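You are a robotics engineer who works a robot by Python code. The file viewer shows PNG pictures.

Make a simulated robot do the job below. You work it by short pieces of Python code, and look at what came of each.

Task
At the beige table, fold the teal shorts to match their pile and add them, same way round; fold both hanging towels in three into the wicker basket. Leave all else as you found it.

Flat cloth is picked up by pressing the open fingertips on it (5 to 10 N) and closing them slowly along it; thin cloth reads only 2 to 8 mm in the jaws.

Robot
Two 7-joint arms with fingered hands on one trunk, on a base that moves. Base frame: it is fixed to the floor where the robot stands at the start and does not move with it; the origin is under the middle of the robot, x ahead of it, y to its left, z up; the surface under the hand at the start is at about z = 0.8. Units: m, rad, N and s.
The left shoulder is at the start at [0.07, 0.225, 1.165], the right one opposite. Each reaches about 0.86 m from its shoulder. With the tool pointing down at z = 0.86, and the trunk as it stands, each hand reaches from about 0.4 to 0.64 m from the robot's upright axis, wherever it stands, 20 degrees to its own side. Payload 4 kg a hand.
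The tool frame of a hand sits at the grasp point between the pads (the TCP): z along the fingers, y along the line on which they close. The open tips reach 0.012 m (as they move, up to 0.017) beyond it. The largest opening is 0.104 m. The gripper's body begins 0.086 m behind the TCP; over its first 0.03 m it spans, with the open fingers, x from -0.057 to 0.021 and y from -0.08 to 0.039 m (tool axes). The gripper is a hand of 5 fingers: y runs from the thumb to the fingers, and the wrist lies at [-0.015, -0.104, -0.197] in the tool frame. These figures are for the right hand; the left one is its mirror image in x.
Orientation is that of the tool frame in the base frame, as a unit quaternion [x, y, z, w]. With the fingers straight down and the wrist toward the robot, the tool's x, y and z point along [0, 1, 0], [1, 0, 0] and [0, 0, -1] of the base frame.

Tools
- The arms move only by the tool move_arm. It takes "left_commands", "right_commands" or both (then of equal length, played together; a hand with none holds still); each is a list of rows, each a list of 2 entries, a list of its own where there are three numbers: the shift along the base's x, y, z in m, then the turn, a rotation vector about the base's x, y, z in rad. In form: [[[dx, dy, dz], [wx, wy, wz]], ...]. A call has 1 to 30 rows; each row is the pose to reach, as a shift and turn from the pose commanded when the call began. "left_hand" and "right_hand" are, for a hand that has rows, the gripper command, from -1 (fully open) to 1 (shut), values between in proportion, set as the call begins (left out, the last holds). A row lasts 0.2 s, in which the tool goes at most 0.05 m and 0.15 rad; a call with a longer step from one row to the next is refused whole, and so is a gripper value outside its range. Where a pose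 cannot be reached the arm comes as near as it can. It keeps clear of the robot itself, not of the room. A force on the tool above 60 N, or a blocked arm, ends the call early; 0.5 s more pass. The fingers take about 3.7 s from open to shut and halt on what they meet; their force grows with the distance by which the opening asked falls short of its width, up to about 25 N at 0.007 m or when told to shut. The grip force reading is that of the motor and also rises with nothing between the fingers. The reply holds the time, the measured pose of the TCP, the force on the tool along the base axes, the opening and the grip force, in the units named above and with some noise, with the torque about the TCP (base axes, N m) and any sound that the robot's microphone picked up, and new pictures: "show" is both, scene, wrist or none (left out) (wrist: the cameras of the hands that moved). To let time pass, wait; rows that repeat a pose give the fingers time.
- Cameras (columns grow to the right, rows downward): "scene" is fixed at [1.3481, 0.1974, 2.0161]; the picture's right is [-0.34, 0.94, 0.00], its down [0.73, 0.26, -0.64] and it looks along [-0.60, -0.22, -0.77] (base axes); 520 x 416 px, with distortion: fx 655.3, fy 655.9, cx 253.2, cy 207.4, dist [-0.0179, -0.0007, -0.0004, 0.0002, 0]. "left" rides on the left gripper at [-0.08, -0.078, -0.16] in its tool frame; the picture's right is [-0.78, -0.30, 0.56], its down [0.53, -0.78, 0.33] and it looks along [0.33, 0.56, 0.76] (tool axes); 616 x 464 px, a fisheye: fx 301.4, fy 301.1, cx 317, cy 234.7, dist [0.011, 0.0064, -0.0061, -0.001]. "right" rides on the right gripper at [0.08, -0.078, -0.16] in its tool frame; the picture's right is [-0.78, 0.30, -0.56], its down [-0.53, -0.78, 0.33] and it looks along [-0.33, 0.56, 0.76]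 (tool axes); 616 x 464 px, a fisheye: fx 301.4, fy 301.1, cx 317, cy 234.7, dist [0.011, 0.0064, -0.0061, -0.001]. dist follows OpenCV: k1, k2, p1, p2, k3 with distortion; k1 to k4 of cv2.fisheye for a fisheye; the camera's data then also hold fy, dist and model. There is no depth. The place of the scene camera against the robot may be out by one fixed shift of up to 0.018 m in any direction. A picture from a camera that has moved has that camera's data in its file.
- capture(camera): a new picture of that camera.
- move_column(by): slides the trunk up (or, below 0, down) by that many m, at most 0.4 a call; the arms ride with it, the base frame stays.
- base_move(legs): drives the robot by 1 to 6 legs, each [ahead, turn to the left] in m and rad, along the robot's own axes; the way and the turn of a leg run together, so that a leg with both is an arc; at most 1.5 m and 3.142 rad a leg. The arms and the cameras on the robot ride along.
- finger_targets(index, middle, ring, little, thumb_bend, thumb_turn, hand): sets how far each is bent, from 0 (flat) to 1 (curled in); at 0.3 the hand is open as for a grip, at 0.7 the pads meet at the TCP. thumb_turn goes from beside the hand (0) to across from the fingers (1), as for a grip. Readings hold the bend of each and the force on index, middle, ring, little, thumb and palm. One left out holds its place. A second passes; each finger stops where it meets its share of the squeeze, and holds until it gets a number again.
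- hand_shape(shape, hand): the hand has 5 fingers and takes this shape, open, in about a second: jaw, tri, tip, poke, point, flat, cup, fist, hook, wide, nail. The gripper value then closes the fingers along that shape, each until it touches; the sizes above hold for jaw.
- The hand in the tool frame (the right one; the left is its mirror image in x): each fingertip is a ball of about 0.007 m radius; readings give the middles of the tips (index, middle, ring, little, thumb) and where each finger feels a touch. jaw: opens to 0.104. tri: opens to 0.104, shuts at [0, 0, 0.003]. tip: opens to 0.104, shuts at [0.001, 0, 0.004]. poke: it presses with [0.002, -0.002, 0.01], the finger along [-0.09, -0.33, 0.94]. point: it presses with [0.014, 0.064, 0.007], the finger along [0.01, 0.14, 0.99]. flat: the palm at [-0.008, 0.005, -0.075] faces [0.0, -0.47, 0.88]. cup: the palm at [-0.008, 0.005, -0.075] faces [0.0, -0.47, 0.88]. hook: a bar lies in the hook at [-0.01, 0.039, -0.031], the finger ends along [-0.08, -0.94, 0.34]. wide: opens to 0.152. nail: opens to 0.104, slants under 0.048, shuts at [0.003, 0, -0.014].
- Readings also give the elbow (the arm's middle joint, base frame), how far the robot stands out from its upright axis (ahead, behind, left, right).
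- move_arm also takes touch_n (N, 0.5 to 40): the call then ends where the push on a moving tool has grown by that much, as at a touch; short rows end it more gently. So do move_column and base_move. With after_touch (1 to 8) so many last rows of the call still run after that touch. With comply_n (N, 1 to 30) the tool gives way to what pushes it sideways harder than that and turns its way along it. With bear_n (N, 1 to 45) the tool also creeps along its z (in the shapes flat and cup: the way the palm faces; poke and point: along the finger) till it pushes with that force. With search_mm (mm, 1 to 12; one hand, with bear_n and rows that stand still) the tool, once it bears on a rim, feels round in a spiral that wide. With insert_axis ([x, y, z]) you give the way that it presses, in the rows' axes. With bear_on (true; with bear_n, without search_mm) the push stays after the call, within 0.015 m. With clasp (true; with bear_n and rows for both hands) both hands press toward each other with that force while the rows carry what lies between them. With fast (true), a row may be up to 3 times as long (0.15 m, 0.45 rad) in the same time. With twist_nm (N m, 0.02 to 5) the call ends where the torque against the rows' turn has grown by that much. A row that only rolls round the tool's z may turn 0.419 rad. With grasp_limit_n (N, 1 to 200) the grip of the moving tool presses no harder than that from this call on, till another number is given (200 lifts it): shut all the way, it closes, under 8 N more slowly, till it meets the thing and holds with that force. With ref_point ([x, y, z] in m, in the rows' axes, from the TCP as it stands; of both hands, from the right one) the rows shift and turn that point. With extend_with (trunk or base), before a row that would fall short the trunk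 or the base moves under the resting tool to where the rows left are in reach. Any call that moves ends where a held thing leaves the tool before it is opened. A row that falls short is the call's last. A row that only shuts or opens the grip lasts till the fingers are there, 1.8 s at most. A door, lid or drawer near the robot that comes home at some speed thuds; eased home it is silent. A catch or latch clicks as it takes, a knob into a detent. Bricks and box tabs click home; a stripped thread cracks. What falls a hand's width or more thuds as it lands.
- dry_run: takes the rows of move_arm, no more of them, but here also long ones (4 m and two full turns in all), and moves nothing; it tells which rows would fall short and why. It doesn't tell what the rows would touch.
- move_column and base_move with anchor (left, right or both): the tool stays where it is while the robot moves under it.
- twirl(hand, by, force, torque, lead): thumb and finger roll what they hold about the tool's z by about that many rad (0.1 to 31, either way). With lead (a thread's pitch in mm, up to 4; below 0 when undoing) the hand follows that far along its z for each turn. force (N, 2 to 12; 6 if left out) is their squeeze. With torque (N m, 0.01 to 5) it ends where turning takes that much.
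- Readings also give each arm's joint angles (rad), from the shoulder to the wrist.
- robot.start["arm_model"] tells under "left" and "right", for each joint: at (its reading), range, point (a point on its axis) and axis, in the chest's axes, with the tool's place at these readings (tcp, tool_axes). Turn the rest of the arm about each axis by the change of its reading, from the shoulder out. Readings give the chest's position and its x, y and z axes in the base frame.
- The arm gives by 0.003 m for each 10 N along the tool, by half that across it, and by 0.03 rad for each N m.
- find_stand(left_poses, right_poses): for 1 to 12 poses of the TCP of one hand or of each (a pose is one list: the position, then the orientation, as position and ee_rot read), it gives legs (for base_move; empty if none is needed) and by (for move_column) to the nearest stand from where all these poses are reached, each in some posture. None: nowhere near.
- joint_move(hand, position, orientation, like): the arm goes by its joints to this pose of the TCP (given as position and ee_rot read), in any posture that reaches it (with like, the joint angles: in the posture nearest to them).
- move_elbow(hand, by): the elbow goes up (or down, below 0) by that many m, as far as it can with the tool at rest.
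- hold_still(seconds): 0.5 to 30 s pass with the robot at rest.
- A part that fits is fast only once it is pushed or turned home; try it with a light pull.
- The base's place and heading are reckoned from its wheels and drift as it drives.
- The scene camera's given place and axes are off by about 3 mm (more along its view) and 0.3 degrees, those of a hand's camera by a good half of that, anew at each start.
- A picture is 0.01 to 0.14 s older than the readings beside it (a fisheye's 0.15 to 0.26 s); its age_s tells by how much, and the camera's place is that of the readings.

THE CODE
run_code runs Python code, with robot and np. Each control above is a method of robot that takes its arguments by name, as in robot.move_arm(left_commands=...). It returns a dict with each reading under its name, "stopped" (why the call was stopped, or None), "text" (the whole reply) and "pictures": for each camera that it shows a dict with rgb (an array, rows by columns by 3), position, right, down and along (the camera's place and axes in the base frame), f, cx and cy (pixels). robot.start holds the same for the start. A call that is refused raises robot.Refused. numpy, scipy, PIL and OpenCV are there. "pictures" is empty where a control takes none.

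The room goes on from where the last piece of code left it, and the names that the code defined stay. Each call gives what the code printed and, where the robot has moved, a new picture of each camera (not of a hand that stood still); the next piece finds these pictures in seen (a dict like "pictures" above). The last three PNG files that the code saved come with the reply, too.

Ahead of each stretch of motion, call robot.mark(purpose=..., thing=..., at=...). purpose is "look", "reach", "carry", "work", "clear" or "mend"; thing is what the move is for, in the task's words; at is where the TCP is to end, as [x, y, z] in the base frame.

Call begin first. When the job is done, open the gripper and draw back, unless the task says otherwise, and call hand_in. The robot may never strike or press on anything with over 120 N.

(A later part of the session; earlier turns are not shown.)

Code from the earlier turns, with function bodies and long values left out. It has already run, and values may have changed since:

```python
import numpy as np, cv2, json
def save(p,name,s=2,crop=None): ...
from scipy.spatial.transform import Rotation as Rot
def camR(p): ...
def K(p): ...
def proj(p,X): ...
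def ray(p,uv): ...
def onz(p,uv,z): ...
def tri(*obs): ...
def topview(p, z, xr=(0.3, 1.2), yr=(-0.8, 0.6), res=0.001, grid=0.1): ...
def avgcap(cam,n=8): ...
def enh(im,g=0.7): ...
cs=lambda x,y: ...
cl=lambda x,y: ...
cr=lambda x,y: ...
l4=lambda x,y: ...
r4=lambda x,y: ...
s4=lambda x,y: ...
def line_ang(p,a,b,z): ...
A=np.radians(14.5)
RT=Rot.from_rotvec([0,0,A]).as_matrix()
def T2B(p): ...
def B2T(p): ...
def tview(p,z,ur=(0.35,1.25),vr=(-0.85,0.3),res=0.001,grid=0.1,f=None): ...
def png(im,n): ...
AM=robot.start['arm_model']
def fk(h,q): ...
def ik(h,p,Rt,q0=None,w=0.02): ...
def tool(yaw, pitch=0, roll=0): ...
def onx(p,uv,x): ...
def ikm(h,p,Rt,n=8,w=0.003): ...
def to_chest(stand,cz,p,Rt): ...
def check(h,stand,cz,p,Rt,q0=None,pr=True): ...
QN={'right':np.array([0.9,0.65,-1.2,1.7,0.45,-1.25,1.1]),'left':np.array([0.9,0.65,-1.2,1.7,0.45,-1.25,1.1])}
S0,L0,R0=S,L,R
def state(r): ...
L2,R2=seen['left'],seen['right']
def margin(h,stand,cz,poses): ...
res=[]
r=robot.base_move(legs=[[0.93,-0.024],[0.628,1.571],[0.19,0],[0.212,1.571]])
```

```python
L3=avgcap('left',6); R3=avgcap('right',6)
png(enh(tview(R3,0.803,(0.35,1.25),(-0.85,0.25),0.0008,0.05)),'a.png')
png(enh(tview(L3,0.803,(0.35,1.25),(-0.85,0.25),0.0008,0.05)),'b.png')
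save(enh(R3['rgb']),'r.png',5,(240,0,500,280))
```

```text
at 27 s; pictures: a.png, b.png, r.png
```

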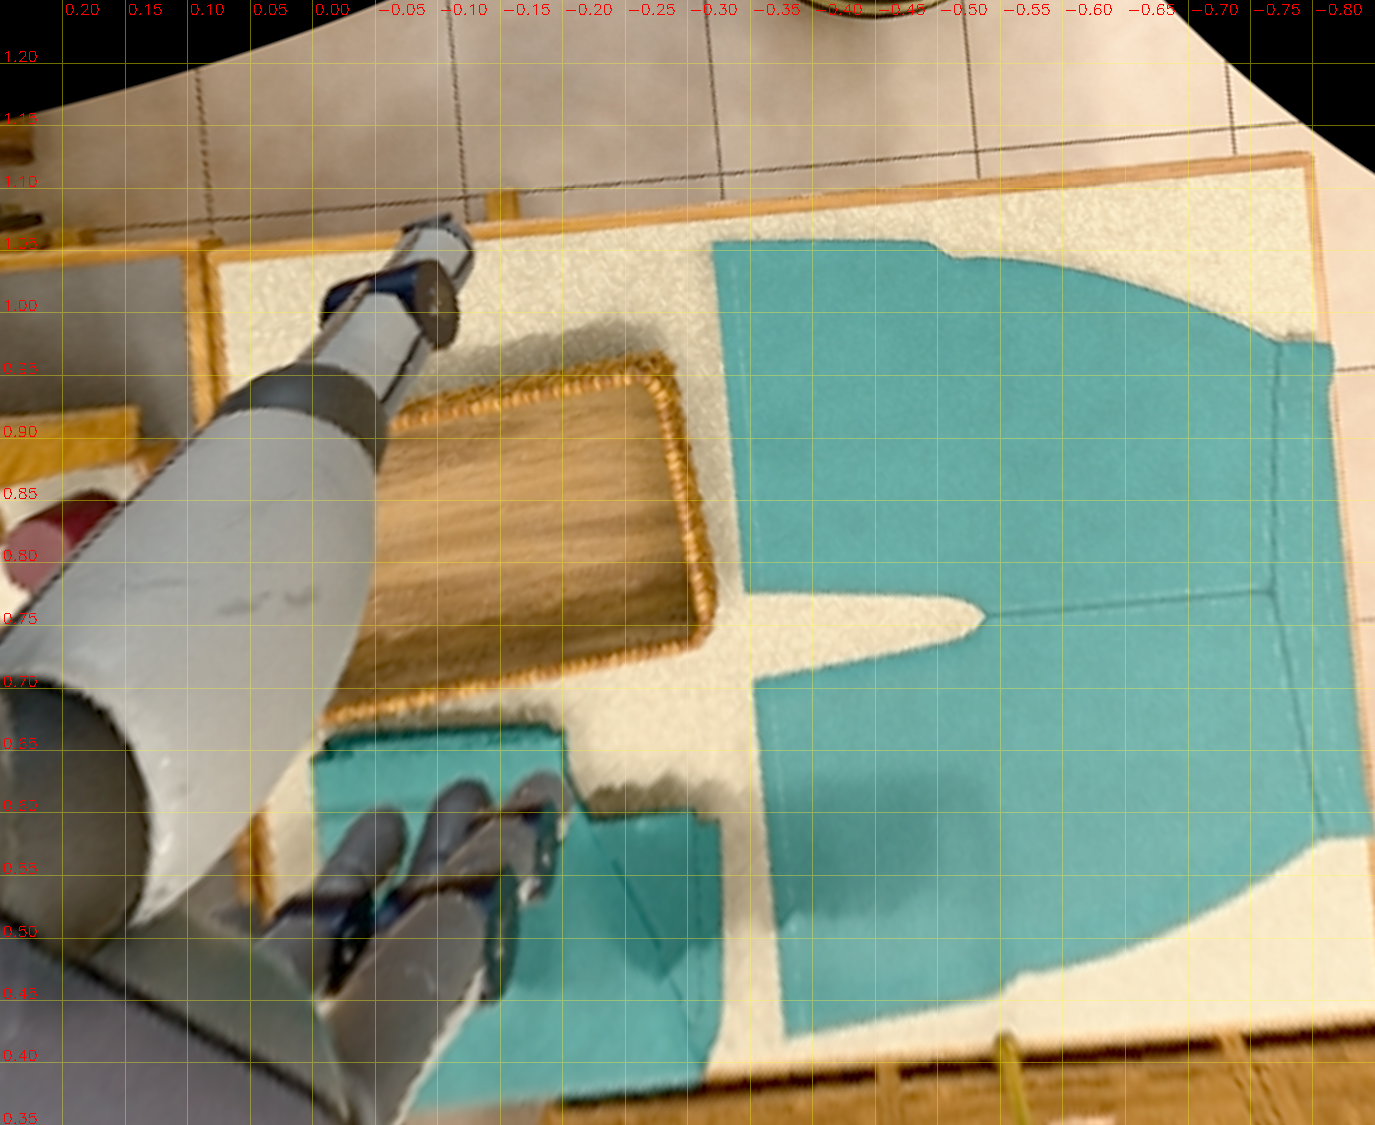

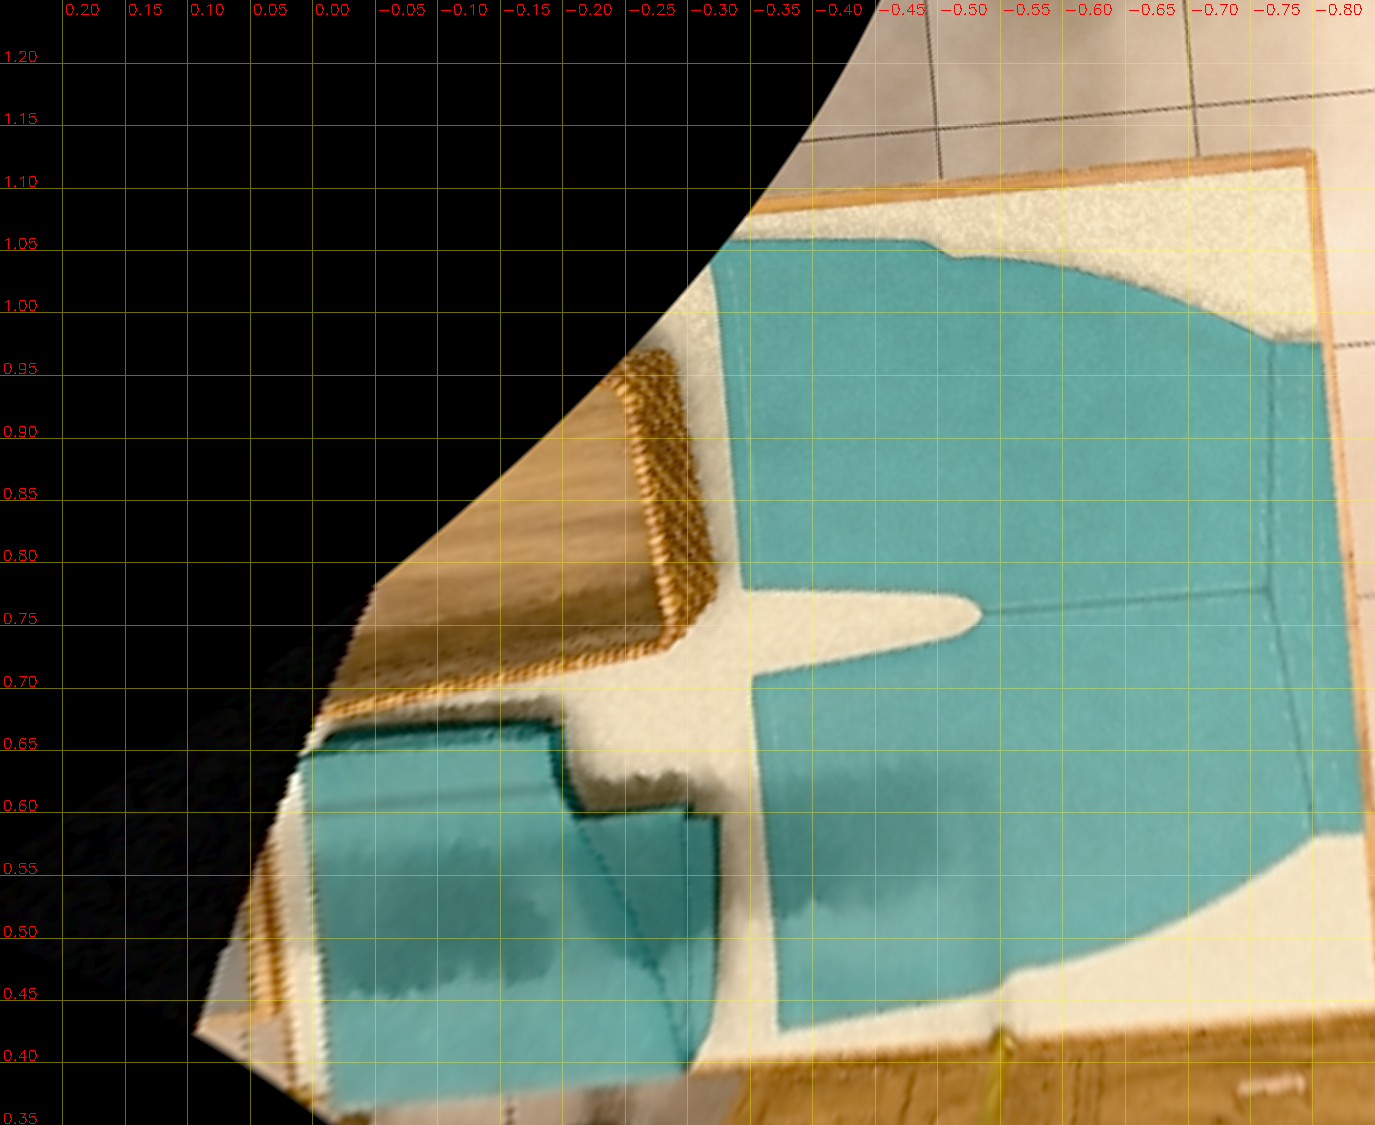

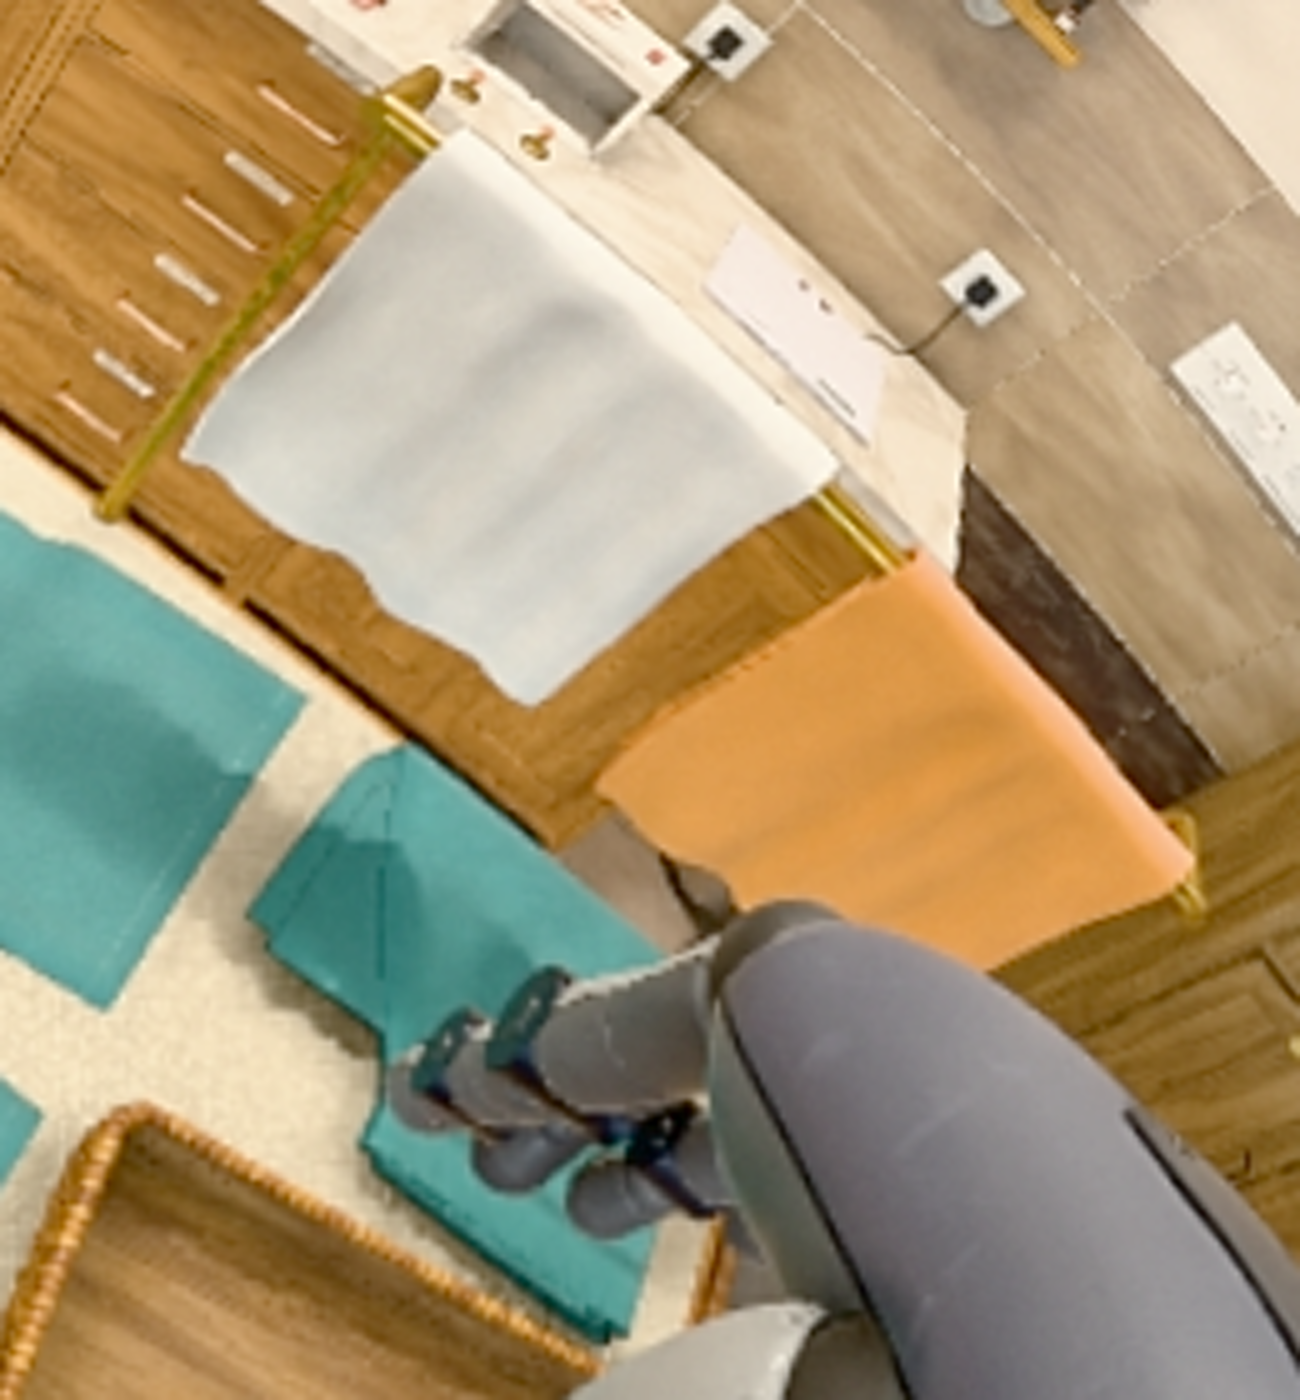

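```python
FR={'a':A,'t':np.zeros(3)}
def RTm(): return Rot.from_rotvec([0,0,FR['a']]).as_matrix()
def T2B(p): return np.asarray(p,float)@RTm().T+FR['t']
def B2T(p): return (np.asarray(p,float)-FR['t'])@RTm()
def vT2B(p): return np.asarray(p,float)@RTm().T
def vB2T(p): return np.asarray(p,float)@RTm()
def totab(p,scene=False):
    q=dict(p)
    if scene:
        q['position']=p['position']@RT+SOFF
        for k in('right','down','along'): q[k]=p[k]@RT
    else:
        q['position']=B2T(p['position'])
        for k in('right','down','along'): q[k]=vB2T(p[k])
    return q
SOFF=np.array([0.018,0.002,0])
L0t,R0t,S0t=totab(L0),totab(R0),totab(S0,True)
ID=lambda x:x
def reloc(true,meas):
    true=np.array(true,float); meas=np.array(meas,float)
    mb=T2B(np.c_[meas,np.zeros(len(meas))])[:,:2]
    a=true-true.mean(0); b=mb-mb.mean(0)
    ang=np.arctan2((a[:,0]*b[:,1]-a[:,1]*b[:,0]).sum(),(a*b).sum())
    R2=np.array([[np.cos(ang),-np.sin(ang)],[np.sin(ang),np.cos(ang)]])
    FR['a']=ang; FR['t']=np.r_[mb.mean(0)-R2@true.mean(0),0]
    print('frame',np.degrees(ang).round(2),FR['t'],'res',np.linalg.norm(true@R2.T+FR['t'][:2]-mb,axis=1))
reloc([(1.126,-0.25),(0.49,-0.252),(0.808,-0.44),(1.147,-0.735),(0.808,-0.672),(0.608,-0.735)],
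      [(1.057,-0.319),(0.424,-0.376),(0.759,-0.537),(1.127,-0.80),(0.778,-0.766),(0.584,-0.844)])
CUR={}
def state(r,pr=True):
    CUR['r']=r
    x,y,h=r['robot x, y, heading']; p=B2T([x,y,0]); CUR['stand']=(p[0],p[1],np.degrees(h-FR['a'])%360)
    if not pr: return
    print('base',np.round(CUR['stand'],3),'chest z %.3f'%r['chest position'][2],'stopped',r['stopped'],'t',r['clock'])
    for s in('left','right'):
        print(' ',s,B2T(r[s+'_position']),'F',vB2T(r[s+'_force']).round(1),'gap',r[s+'_finger_gap'],'gf',r[s+'_finger_force'],'ff',r[s+'_finger forces'],'q',np.round(r[s+'_joint angles'],2),'elb',B2T(r[s+'_elbow']).round(2))
state(r)
L3t,R3t=totab(L3),totab(R3)
def tv(p,z=0.803,ur=(0.4,1.2),vr=(-0.8,0.2),res=0.0008,grid=0.05): return enh(tview(p,z,ur,vr,res,grid,f=ID))
png(tv(R3t),'a.png')
png(tv(R3t,0.0,(0.4,2.2),(-1.0,1.2),0.002,0.2),'b.png')
c5=lambda x,y:(240+(x+.5)/5-.5,(y+.5)/5-.5)
print('white far corner +v',tri((R3t,c5(530,703)),(S0t,s4(600,505)),(L0t,l4(988,735))))
print('white far corner -v',tri((R3t,c5(190,455)),(S0t,s4(152,485))))
print('orange far corner -v',tri((R3t,c5(596,785)),(S0t,s4(705,525)),(R0t,r4(205,698))))
print('white top +v',tri((R3t,c5(836,466)),(S0t,s4(634,180)),(R0t,r4(285,378))))
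print('bar end',tri((R3t,c5(378,103)),(S0t,s4(50,180)),(R0t,r4(1145,770))))
print('pile waist hip',tri((R3t,c5(360,1143)),(S0t,cs(503,888)),(L0t,cl(468,130))))
```

```text
frame 19.56 [-0.04  -0.184  0.   ] res [0.002 0.001 0.002 0.005 0.001 0.003]
base [  1.649  -0.485 182.299] chest z 1.165 stopped None t 26.5
  left [ 1.175 -0.728  1.271] F [-1.9 -0.6 -1.7] gap 0.1037 gf 0.1 ff [0.0, 0.0, 0.0, 0.0, 0.0, 0.0] q [ 2.27  0.89 -1.48  1.78  1.64 -1.7   0.9 ] elb [ 1.43 -0.96  1.31]
  right [ 1.133 -0.255  1.265] F [-0.2 -0.5  0.2] gap 0.1037 gf 0.1 ff [0.1, 0.0, 0.0, 0.0, 0.0, 0.0] q [ 2.18  0.91 -1.41  1.72 -1.57  1.71 -2.33] elb [ 1.38 -0.02  1.29]
white far corner +v (array([ 0.566, -0.173,  0.966]), array([0.003, 0.004, 0.002]))
white far corner -v (array([ 0.571, -0.396,  0.957]), array([0.001, 0.001]))
orange far corner -v (array([ 0.567, -0.117,  0.955]), array([0.001, 0.002, 0.001]))
white top +v (array([ 0.556, -0.165,  1.182]), array([0.003, 0.005, 0.004]))
bar end (array([ 0.559, -0.426,  1.165]), array([0.001, 0.001, 0.   ]))
pile waist hip (array([ 0.755, -0.1  ,  0.821]), array([0.004, 0.004, 0.002]))
at 27 s; pictures: a.png, b.png
```

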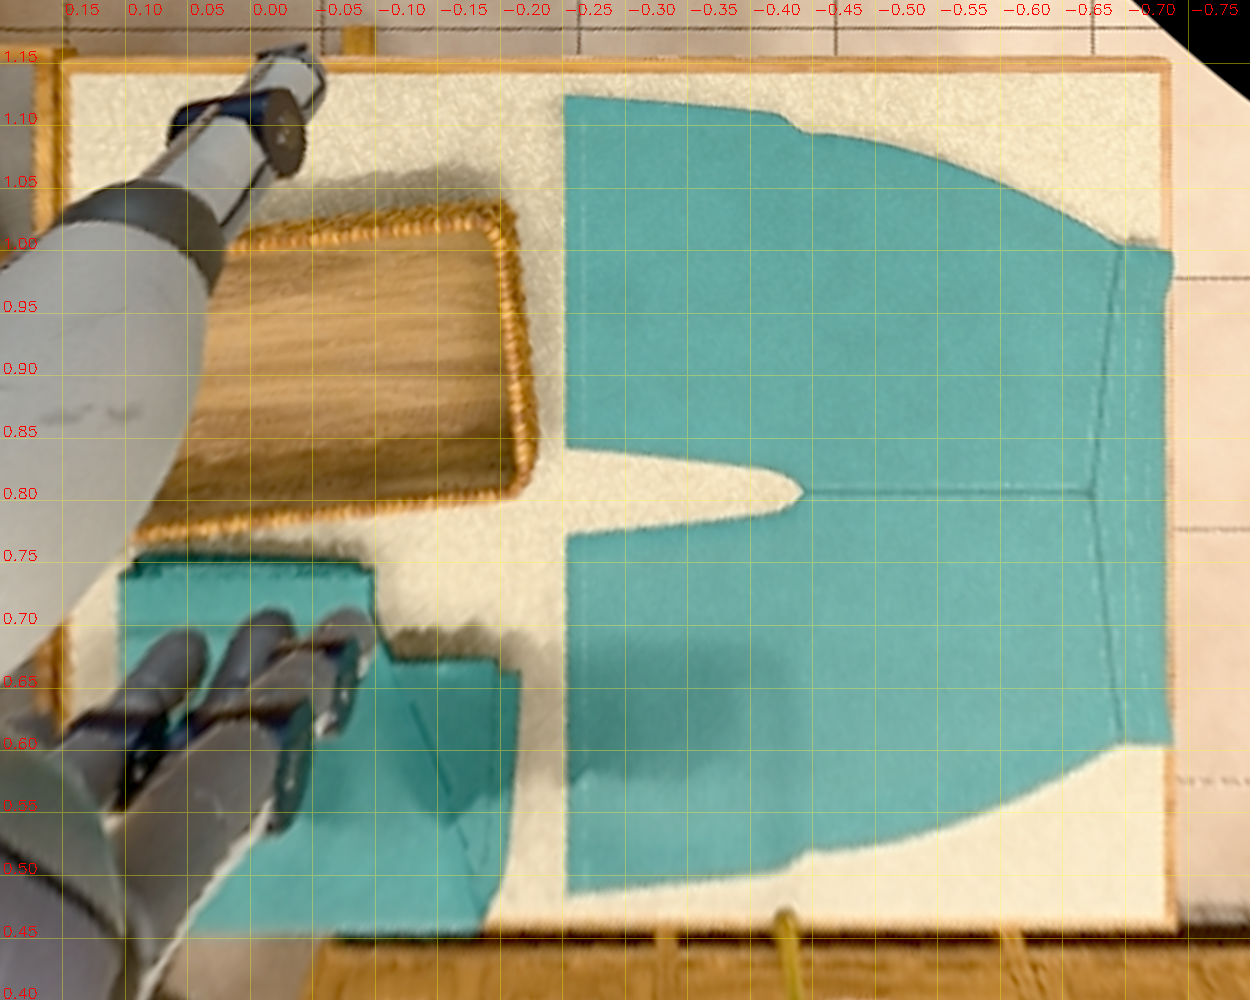

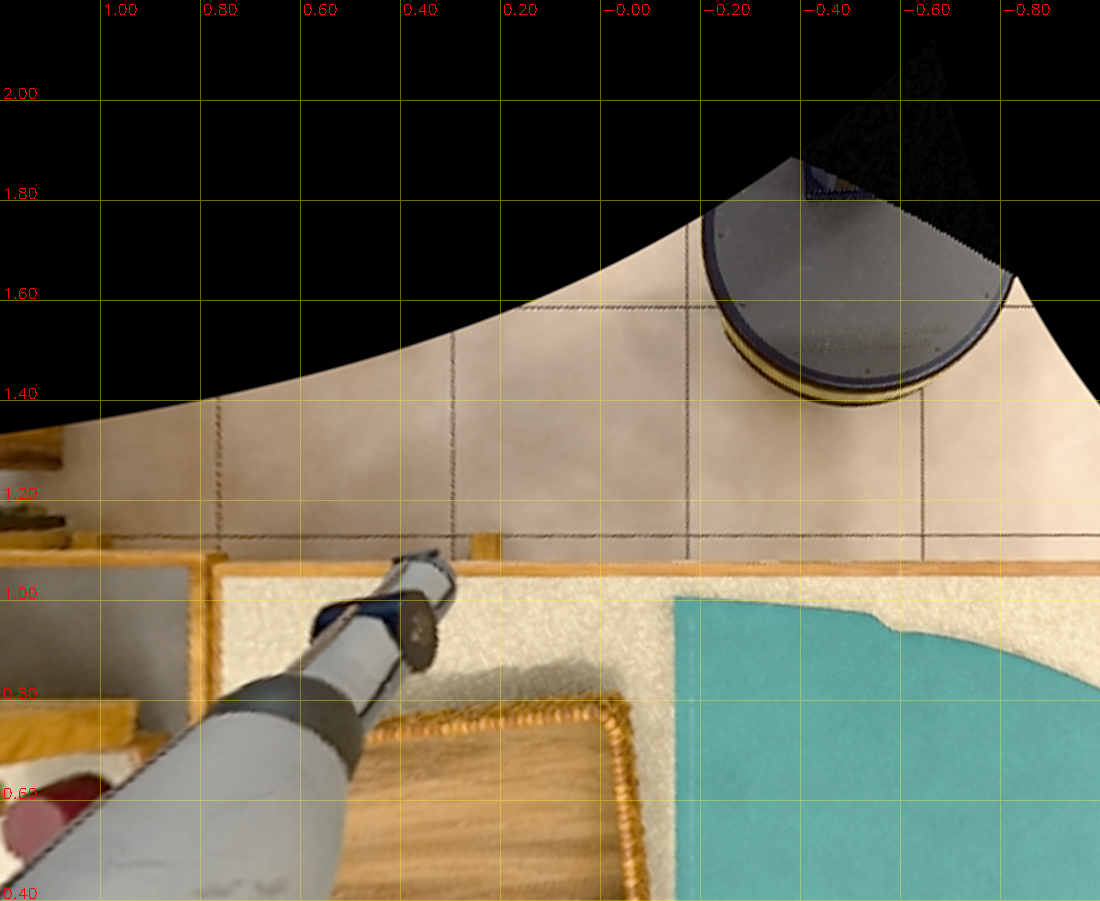

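```python
from scipy.interpolate import PchipInterpolator
def cur(h):
    r=CUR['r']; return B2T(r[h+'_position']), RTm().T@Rot.from_quat(r[h+'_ee_rot']).as_matrix()
def plan(wp,step=0.035,astep=0.11,ease=True,nmin=2,lin=False):
    # wp: {hand:[(pos,R),...]} in table frame, same number of waypoints each -> rows
    hs=list(wp); n=len(wp[hs[0]]); P={};Q={};C={}
    for h in hs:
        p0,R0_=cur(h); C[h]=(p0,R0_)
        P[h]=np.array([p0]+[w[0] for w in wp[h]],float)
        Q[h]=np.array([np.zeros(3)]+[Rot.from_matrix(w[1]@R0_.T).as_rotvec() for w in wp[h]])
    seg=np.max([np.maximum(np.linalg.norm(np.diff(P[h],axis=0),axis=1)/step,np.linalg.norm(np.diff(Q[h],axis=0),axis=1)/astep) for h in hs],0)
    seg=np.maximum(seg,1e-3); s=np.r_[0,np.cumsum(seg)]
    N=max(nmin,int(np.ceil(s[-1]*(1.15 if ease else 1))))
    t=np.arange(1,N+1)/N
    if ease: t=0.65*t+0.35*(3*t**2-2*t**3)
    out={}
    for h in hs:
        if lin:
            p=np.stack([np.interp(t*s[-1],s,P[h][:,i]) for i in range(3)],1); q=np.stack([np.interp(t*s[-1],s,Q[h][:,i]) for i in range(3)],1)
        else:
            p=PchipInterpolator(s,P[h])(t*s[-1]); q=PchipInterpolator(s,Q[h])(t*s[-1])
        out[h+'_commands']=[[vT2B(a-P[h][0]).tolist(),vT2B(b).tolist()] for a,b in zip(p,q)]
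    return out
def dry(wp,**k):
    rows=plan(wp,**k); n=len(next(iter(rows.values())))
    d=robot.dry_run(**rows); print(n,'rows:',' | '.join(l for l in d['text'].split('\n') if 'fingertips' not in l))
def go(wp,step=0.035,astep=0.11,ease=True,nmin=2,lin=False,hold=0,pr=True,**kw):
    rows=plan(wp,step,astep,ease,nmin,lin)
    for k in rows: rows[k]+= [rows[k][-1]]*hold
    r=robot.move_arm(**rows,**kw); state(r,pr); return r
def gval(op): return float(np.clip(1-op/0.052,-1,1))
def mark(p,t,at): robot.mark(purpose=p,thing=t,at=T2B(at).tolist())
def jmove(h,p,Rt,like):
    r=robot.joint_move(hand=h,position=T2B(p).tolist(),orientation=Rot.from_matrix(RTm()@Rt).as_quat().tolist(),like=list(map(float,like))); state(r); return r
for cz in (1.165,1.25):
    print('==',cz); st=(1.649,-0.485,182.3)
    check('right',st,cz,[1.085,-0.29,0.815],tool(180,0)); check('left',st,cz,[0.967,-0.70,0.815],tool(180,0))
    check('right',st,cz,[1.215,-0.29,0.87],tool(180,15)); check('left',st,cz,[1.10,-0.70,0.85],tool(180,15))
    check('right',st,cz,[0.97,-0.29,0.98],tool(180,-15)); check('left',st,cz,[0.97,-0.70,0.91],tool(180,-15))
    st=(1.36,-0.495,182.3)
    check('right',st,cz,[0.97,-0.29,0.98],tool(180,-15)); check('left',st,cz,[0.97,-0.70,0.91],tool(180,-15))
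    check('right',st,cz,[0.725,-0.29,0.83],tool(180,-35)); check('left',st,cz,[0.845,-0.70,0.83],tool(180,-35))
```

```text
== 1.165
right [ 1.08 -0.29  0.82] err 0.000 0.00 q [ 0.87  0.87 -1.16  1.88  0.56 -1.21  1.07] marg 0.64 j4 elbow [ 0.25 -0.46  1.02]
left [ 0.97 -0.7   0.82] err 0.000 0.00 q [ 1.04  0.54 -1.15  1.27  0.7  -1.04  0.71] marg 0.94 j2 elbow [0.33 0.38 1.02]
right [ 1.22 -0.29  0.87] err 0.008 0.01 q [ 0.48  1.07 -0.98  2.46  0.1  -1.38  1.3 ] marg 0.05 j4 elbow [ 0.16 -0.51  1.02]
left [ 1.1  -0.7   0.85] err 0.000 0.00 q [ 0.81  0.9  -1.16  2.04  0.26 -1.14  1.19] marg 0.47 j4 elbow [0.23 0.47 1.02]
right [ 0.97 -0.29  0.98] err 0.000 0.00 q [ 1.32  0.51 -0.97  1.2   0.96 -1.59  0.55] marg 0.42 j6 elbow [ 0.36 -0.37  1.1 ]
left [ 0.97 -0.7   0.91] err 0.000 0.00 q [ 1.24  0.42 -1.01  1.08  0.92 -1.43  0.48] marg 0.58 j6 elbow [0.36 0.34 1.07]
right [ 0.97 -0.29  0.98] err 0.000 0.00 q [ 1.13  1.09 -0.95  2.42  1.24 -1.75  1.22] marg 0.09 j4 elbow [ 0.23 -0.51  1.11]
left [ 0.97 -0.7   0.91] err 0.000 0.00 q [ 1.    0.99 -1.08  2.36  0.99 -1.64  1.18] marg 0.16 j4 elbow [0.24 0.49 1.07]
right [ 0.72 -0.29  0.83] err 0.000 0.00 q [ 1.14  0.4  -0.98  0.89  1.   -1.59  0.4 ] marg 0.42 j6 elbow [ 0.36 -0.34  1.05]
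left [ 0.84 -0.7   0.83] err 0.000 0.00 q [ 1.01  0.6  -1.07  1.5   1.08 -1.66  0.72] marg 0.35 j6 elbow [0.31 0.4  1.02]
== 1.25
right [ 1.08 -0.29  0.82] err 0.000 0.00 q [ 0.76  0.8  -1.22  1.72  0.41 -1.04  1.12] marg 0.80 j4 elbow [ 0.24 -0.45  1.08]
left [ 0.97 -0.7   0.82] err 0.000 0.00 q [ 0.96  0.46 -1.2   1.08  0.64 -0.85  0.72] marg 0.86 j2 elbow [0.32 0.36 1.08]
right [ 1.22 -0.29  0.87] err 0.000 0.00 q [ 0.51  1.06 -1.3   2.3  -0.17 -1.24  1.52] marg 0.21 j4 elbow [ 0.16 -0.5   1.1 ]
left [ 1.1  -0.7   0.85] err 0.000 0.00 q [ 0.68  0.84 -1.21  1.88  0.06 -0.99  1.27] marg 0.64 j4 elbow [0.22 0.46 1.07]
right [ 0.97 -0.29  0.98] err 0.000 0.00 q [ 1.19  0.52 -1.02  1.19  0.92 -1.43  0.57] marg 0.58 j6 elbow [ 0.35 -0.37  1.15]
left [ 0.97 -0.7   0.91] err 0.000 0.00 q [ 1.13  0.39 -1.05  1.    0.88 -1.27  0.47] marg 0.74 j6 elbow [0.36 0.33 1.13]
right [ 0.97 -0.29  0.98] err 0.000 0.00 q [ 0.94  1.12 -1.09  2.41  0.96 -1.57  1.22] marg 0.10 j4 elbow [ 0.2  -0.51  1.16]
left [ 0.97 -0.7   0.91] err 0.000 0.00 q [ 0.83  0.98 -1.2   2.28  0.75 -1.47  1.17] marg 0.24 j4 elbow [0.22 0.49 1.12]
right [ 0.72 -0.29  0.83] err 0.000 0.00 q [ 1.06  0.31 -0.98  0.68  0.94 -1.4   0.31] marg 0.60 j6 elbow [ 0.35 -0.31  1.1 ]
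left [ 0.84 -0.7   0.83] err 0.000 0.00 q [ 0.91  0.56 -1.12  1.37  1.   -1.49  0.66] marg 0.52 j6 elbow [0.3  0.38 1.08]
at 27 s; pictures: none, as the robot has not moved
```

```python
mark('reach','teal shorts',[1.085,-0.29,0.815])
q,e,er=check('right',CUR['stand'],1.165,[1.09,-0.29,1.02],tool(180,0))
jmove('right',[1.09,-0.29,1.02],tool(180,0),q)
wp={'right':[([1.085,-0.29,0.85],tool(180,0))],'left':[([0.967,-0.70,0.85],tool(180,0))]}
dry(wp)
```

```text
right [ 1.09 -0.29  1.02] err 0.000 0.00 q [ 1.21  0.87 -0.95  2.    0.93 -1.63  0.95] marg 0.38 j6 elbow [ 0.29 -0.47  1.1 ]
base [  1.649  -0.485 182.184] chest z 1.165 stopped None t 31.6
  left [ 1.175 -0.728  1.271] F [-4.6  1.4 -1. ] gap 0.1037 gf 0.1 ff [0.2, 0.0, 0.0, 0.1, 0.1, 0.1] q [ 2.27  0.89 -1.48  1.78  1.64 -1.7   0.9 ] elb [ 1.43 -0.96  1.31]
  right [ 1.09 -0.29  1.02] F [-1.6  0.3 -0.4] gap 0.1037 gf 0.0 ff [0.0, 0.1, 0.0, 0.1, 0.1, 0.0] q [ 1.2   0.85 -0.92  2.    0.92 -1.65  0.95] elb [ 1.34 -0.03  1.09]
16 rows: every row is in reach
at 32 s; pictures: scene, right
```

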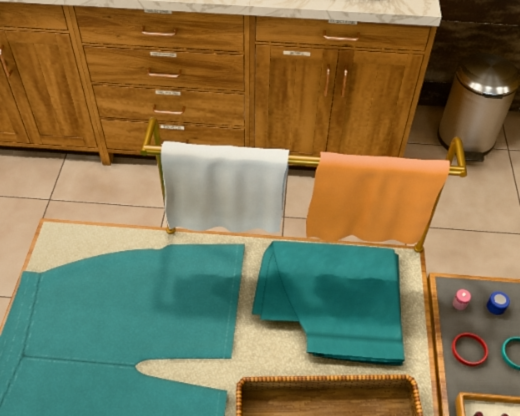

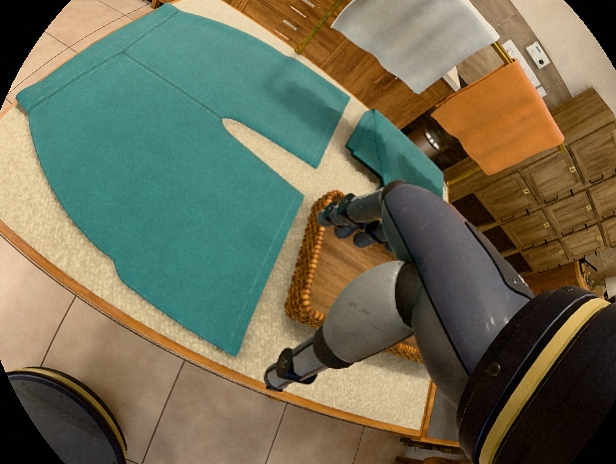

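```python
R4t=totab(avgcap('right',4))
wp={'right':[([1.085,-0.29,0.845],tool(180,0))],'left':[([0.967,-0.70,0.845],tool(180,0))]}
r=go(wp,left_hand=gval(0.05),right_hand=gval(0.05))
print(r['left_fingertips'],r['right_fingertips'])
def tips(h,r=None):
    r=r or CUR['r']; p=B2T(r[h+'_position']); Rm=RTm().T@Rot.from_quat(r[h+'_ee_rot']).as_matrix()
    return np.array(r[h+'_fingertips'])@Rm.T+p
print(tips('left'),tips('right'))
def snap(n=3):
    return totab(avgcap('left',n)),totab(avgcap('right',n))
La,Ra=snap()
def marks(im,pts,ur,vr,res,col=(255,0,0)):
    im=im.copy()
    for p in pts: cv2.circle(im,(int(round((vr[1]-p[1])/res)),int(round((ur[1]-p[0])/res))),max(2,int(0.007/res)),col,1)
    return im
a=marks(tv(Ra,0.803,(0.95,1.2),(-0.45,-0.2),0.0004,0.025),tips('right'),(0.95,1.2),(-0.45,-0.2),0.0004)
b=marks(tv(La,0.803,(0.85,1.1),(-0.8,-0.55),0.0004,0.025),tips('left'),(0.85,1.1),(-0.8,-0.55),0.0004)
n=min(len(a),len(b)); png(np.hstack([a[:n],b[:n]]),'a.png')
```

```text
base [  1.649  -0.485 182.184] chest z 1.164 stopped None t 35.3
  left [ 0.968 -0.699  0.845] F [-1.1 -0.5 -0.1] gap 0.0496 gf 0.0 ff [0.0, 0.0, 0.1, 0.1, 0.1, 0.1] q [ 1.48  0.59 -1.8   1.32  1.01 -0.84  0.98] elb [ 1.31 -0.89  1.13]
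  right [ 1.085 -0.29   0.845] F [0.1 1.1 0.9] gap 0.0496 gf 0.0 ff [0.1, 0.0, 0.0, 0.0, 0.0, 0.1] q [ 0.86  0.86 -1.06  1.92  0.59 -1.3   1.01] elb [ 1.38 -0.03  1.02]
[[-0.0063, 0.0327, 0.004], [0.0112, 0.0323, 0.0037], [0.0274, 0.0337, 0.0006], [0.043, 0.0343, -0.0118], [-0.0001, -0.0315, 0.0023]] [[0.0055, 0.0323, 0.0039], [-0.0106, 0.0318, 0.004], [-0.0273, 0.0326, -0.0008], [-0.0435, 0.0334, -0.0124], [0.0, -0.033, 0.0027]]
[[ 0.935 -0.693  0.841]
 [ 0.935 -0.711  0.842]
 [ 0.934 -0.727  0.845]
 [ 0.933 -0.742  0.857]
 [ 0.999 -0.699  0.843]] [[ 1.053 -0.295  0.841]
 [ 1.053 -0.279  0.841]
 [ 1.053 -0.263  0.846]
 [ 1.052 -0.246  0.857]
 [ 1.118 -0.29   0.842]]
at 35 s; pictures: scene, right, left, a.png
```

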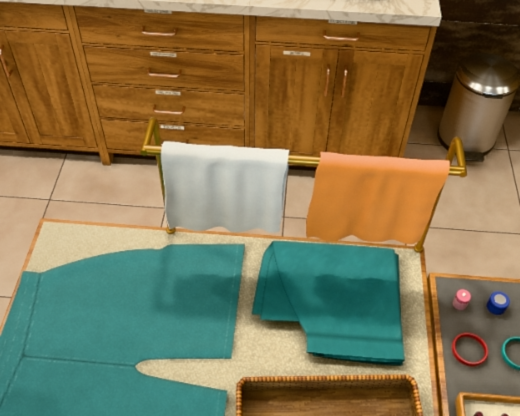

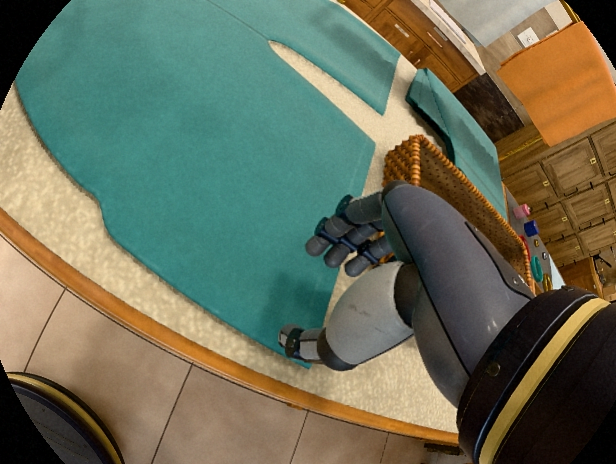

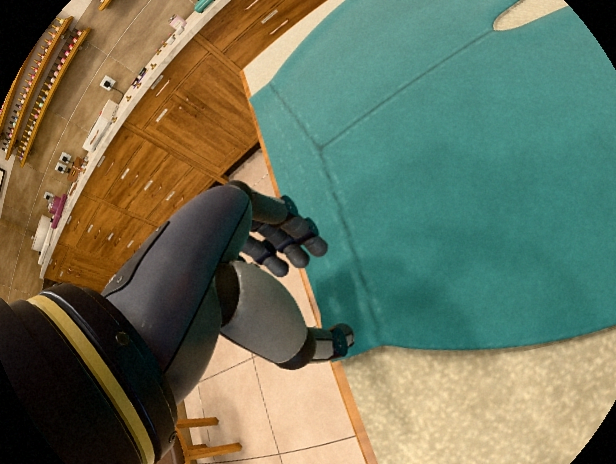

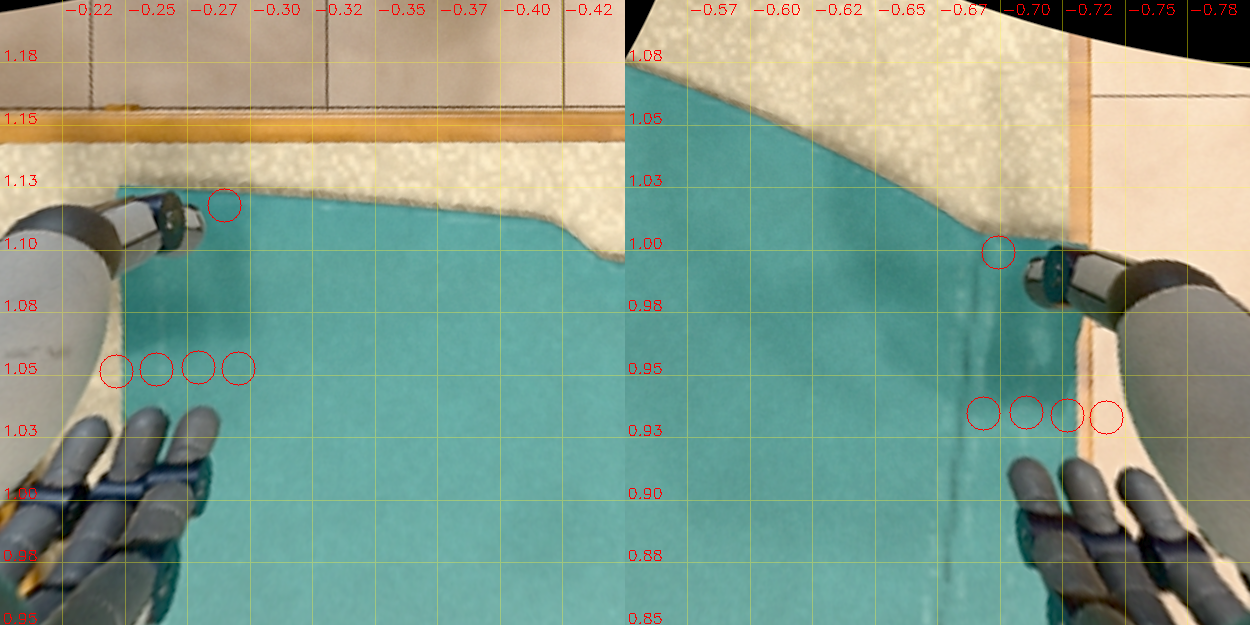

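```python
wp={'right':[([1.085,-0.29,0.819],tool(180,0))],'left':[([0.968,-0.70,0.819],tool(180,0))]}
r=go(wp,step=0.012)
Z=[[0,0,0],[0,0,0]]
r=robot.move_arm(left_commands=[Z]*5,right_commands=[Z]*5,bear_n=7); state(r)
print(tips('left'),tips('right')); print(r['text'][-700:])
```

```text
base [  1.649  -0.485 182.184] chest z 1.165 stopped None t 36.4
  left [ 0.968 -0.701  0.819] F [-1.7  0.2  1.3] gap 0.0496 gf 0.0 ff [0.0, 0.1, 0.0, 0.0, 0.1, 0.0] q [ 1.42  0.57 -1.8   1.28  0.97 -0.8   1.  ] elb [ 1.31 -0.88  1.12]
  right [ 1.084 -0.29   0.819] F [0.3 1.4 0.3] gap 0.0496 gf 0.1 ff [0.0, 0.0, 0.1, 0.0, 0.0, 0.0] q [ 0.83  0.85 -1.09  1.88  0.55 -1.24  1.03] elb [ 1.39 -0.03  1.02]
base [  1.649  -0.485 182.184] chest z 1.165 stopped None t 37.9
  left [ 0.968 -0.701  0.814] F [-0.9  0.5  4.6] gap 0.05 gf 0.1 ff [0.1, 0.1, 0.0, 0.1, 0.0, 0.0] q [ 1.41  0.57 -1.8   1.27  0.96 -0.78  1.  ] elb [ 1.31 -0.88  1.12]
  right [ 1.084 -0.29   0.813] F [0.7 2.6 7.4] gap 0.05 gf 0.0 ff [0.0, 0.0, 0.0, 0.0, 0.1, 0.0] q [ 0.81  0.84 -1.09  1.87  0.53 -1.22  1.03] elb [ 1.39 -0.03  1.01]
[[ 0.935 -0.695  0.81 ]
 [ 0.935 -0.712  0.81 ]
 [ 0.934 -0.728  0.814]
 [ 0.933 -0.744  0.826]
 [ 1.001 -0.701  0.81 ]] [[ 1.052 -0.296  0.809]
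 [ 1.052 -0.28   0.809]
 [ 1.051 -0.263  0.814]
 [ 1.051 -0.247  0.826]
 [ 1.117 -0.29   0.81 ]]

right_finger forces: [0.0, 0.0, 0.0, 0.0, 0.1, 0.0]
right_fingertips: [[0.0055, 0.0323, 0.0039], [-0.0106, 0.0318, 0.004], [-0.0273, 0.0326, -0.0008], [-0.0435, 0.0334, -0.0124], [0.0, -0.033, 0.0027]]
right_joint angles: [0.813, 0.843, -1.091, 1.869, 0.532, -1.218, 1.035]
right_elbow: [1.277, 0.248, 1.012]
left joints allow a turn about the tool's z of: [0.349, -1.571]
right joints allow a turn about the tool's z of: [2.269, -3.491]
trunk travel left (down, up): [-0.66, 0.28]
robot x, y, heading: [1.6758, -0.0895, -2.762]
stands out: [0.76, 0.27, 0.46, 0.54]
chest position: [1.6771, -0.0874, 1.1653]
chest axes: [[-0.9282, -0.3721, 0.0012], [0.3721, -0.9282, -0.0001], [0.0012, 0.0004, 1.0]]
at 38 s; pictures: scene, right, left
```

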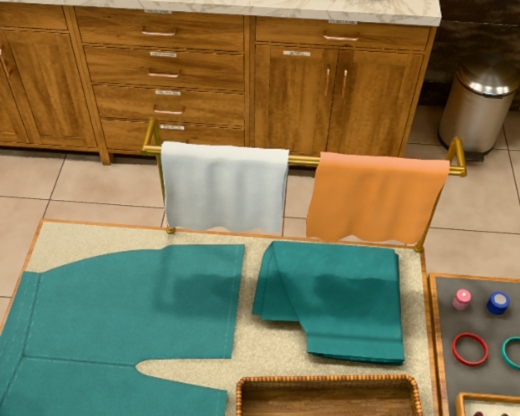

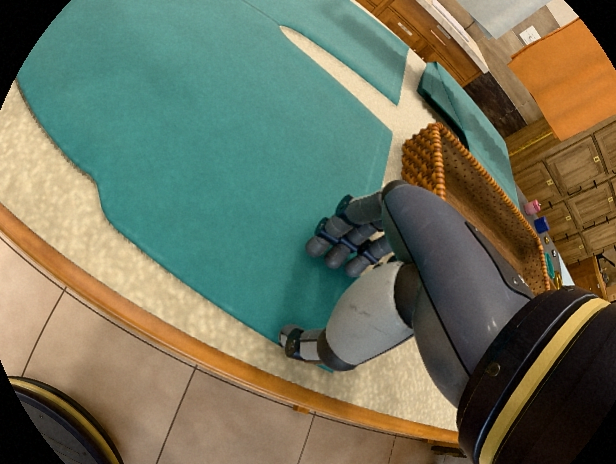

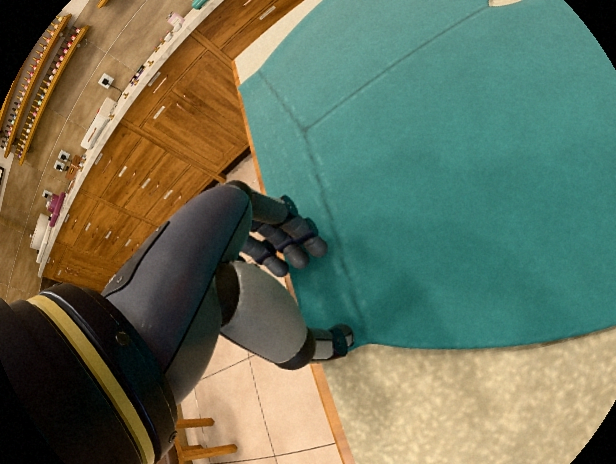

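```python
r=robot.move_arm(left_commands=[Z]*3,bear_n=7.5); state(r)
r=robot.move_arm(left_commands=[Z]*10,right_commands=[Z]*10,bear_n=7,left_hand=1,right_hand=1); state(r)
print(tips('left'),tips('right'))
La,Ra=snap()
save(enh(Ra['rgb']),'r.png',4,(180,160,440,400)); save(enh(La['rgb']),'l.png',4,(200,160,460,400))
```

```text
base [  1.649  -0.485 182.184] chest z 1.165 stopped None t 39.0
  left [ 0.967 -0.701  0.814] F [-0.4 -0.3  7.4] gap 0.05 gf 0.1 ff [0.1, 0.0, 0.0, 0.0, 0.1, 0.0] q [ 1.41  0.57 -1.8   1.26  0.96 -0.78  1.  ] elb [ 1.31 -0.88  1.11]
  right [ 1.084 -0.29   0.813] F [0.7 2.8 6.7] gap 0.05 gf 0.1 ff [0.0, 0.0, 0.1, 0.0, 0.0, 0.1] q [ 0.81  0.84 -1.09  1.87  0.53 -1.22  1.04] elb [ 1.39 -0.03  1.01]
base [  1.649  -0.485 182.299] chest z 1.165 stopped None t 43.7
  left [ 0.968 -0.699  0.815] F [-1.3  1.5  6.8] gap 0.0 gf 25.2 ff [0.0, 0.0, 0.1, 0.0, 0.1, 0.0] q [ 1.41  0.57 -1.8   1.27  0.96 -0.78  1.  ] elb [ 1.31 -0.88  1.11]
  right [ 1.084 -0.291  0.814] F [-1.1  1.4  7.2] gap 0.0 gf 24.6 ff [0.1, 0.1, 0.0, 0.1, 0.1, 0.1] q [ 0.81  0.84 -1.09  1.87  0.53 -1.22  1.04] elb [ 1.39 -0.03  1.01]
[[ 0.962 -0.693  0.81 ]
 [ 0.96  -0.711  0.81 ]
 [ 0.968 -0.726  0.814]
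 [ 0.967 -0.741  0.827]
 [ 0.979 -0.698  0.811]] [[ 1.076 -0.299  0.81 ]
 [ 1.078 -0.279  0.811]
 [ 1.083 -0.264  0.814]
 [ 1.081 -0.248  0.825]
 [ 1.09  -0.294  0.811]]
at 44 s; pictures: scene, right, left, r.png, l.png
```

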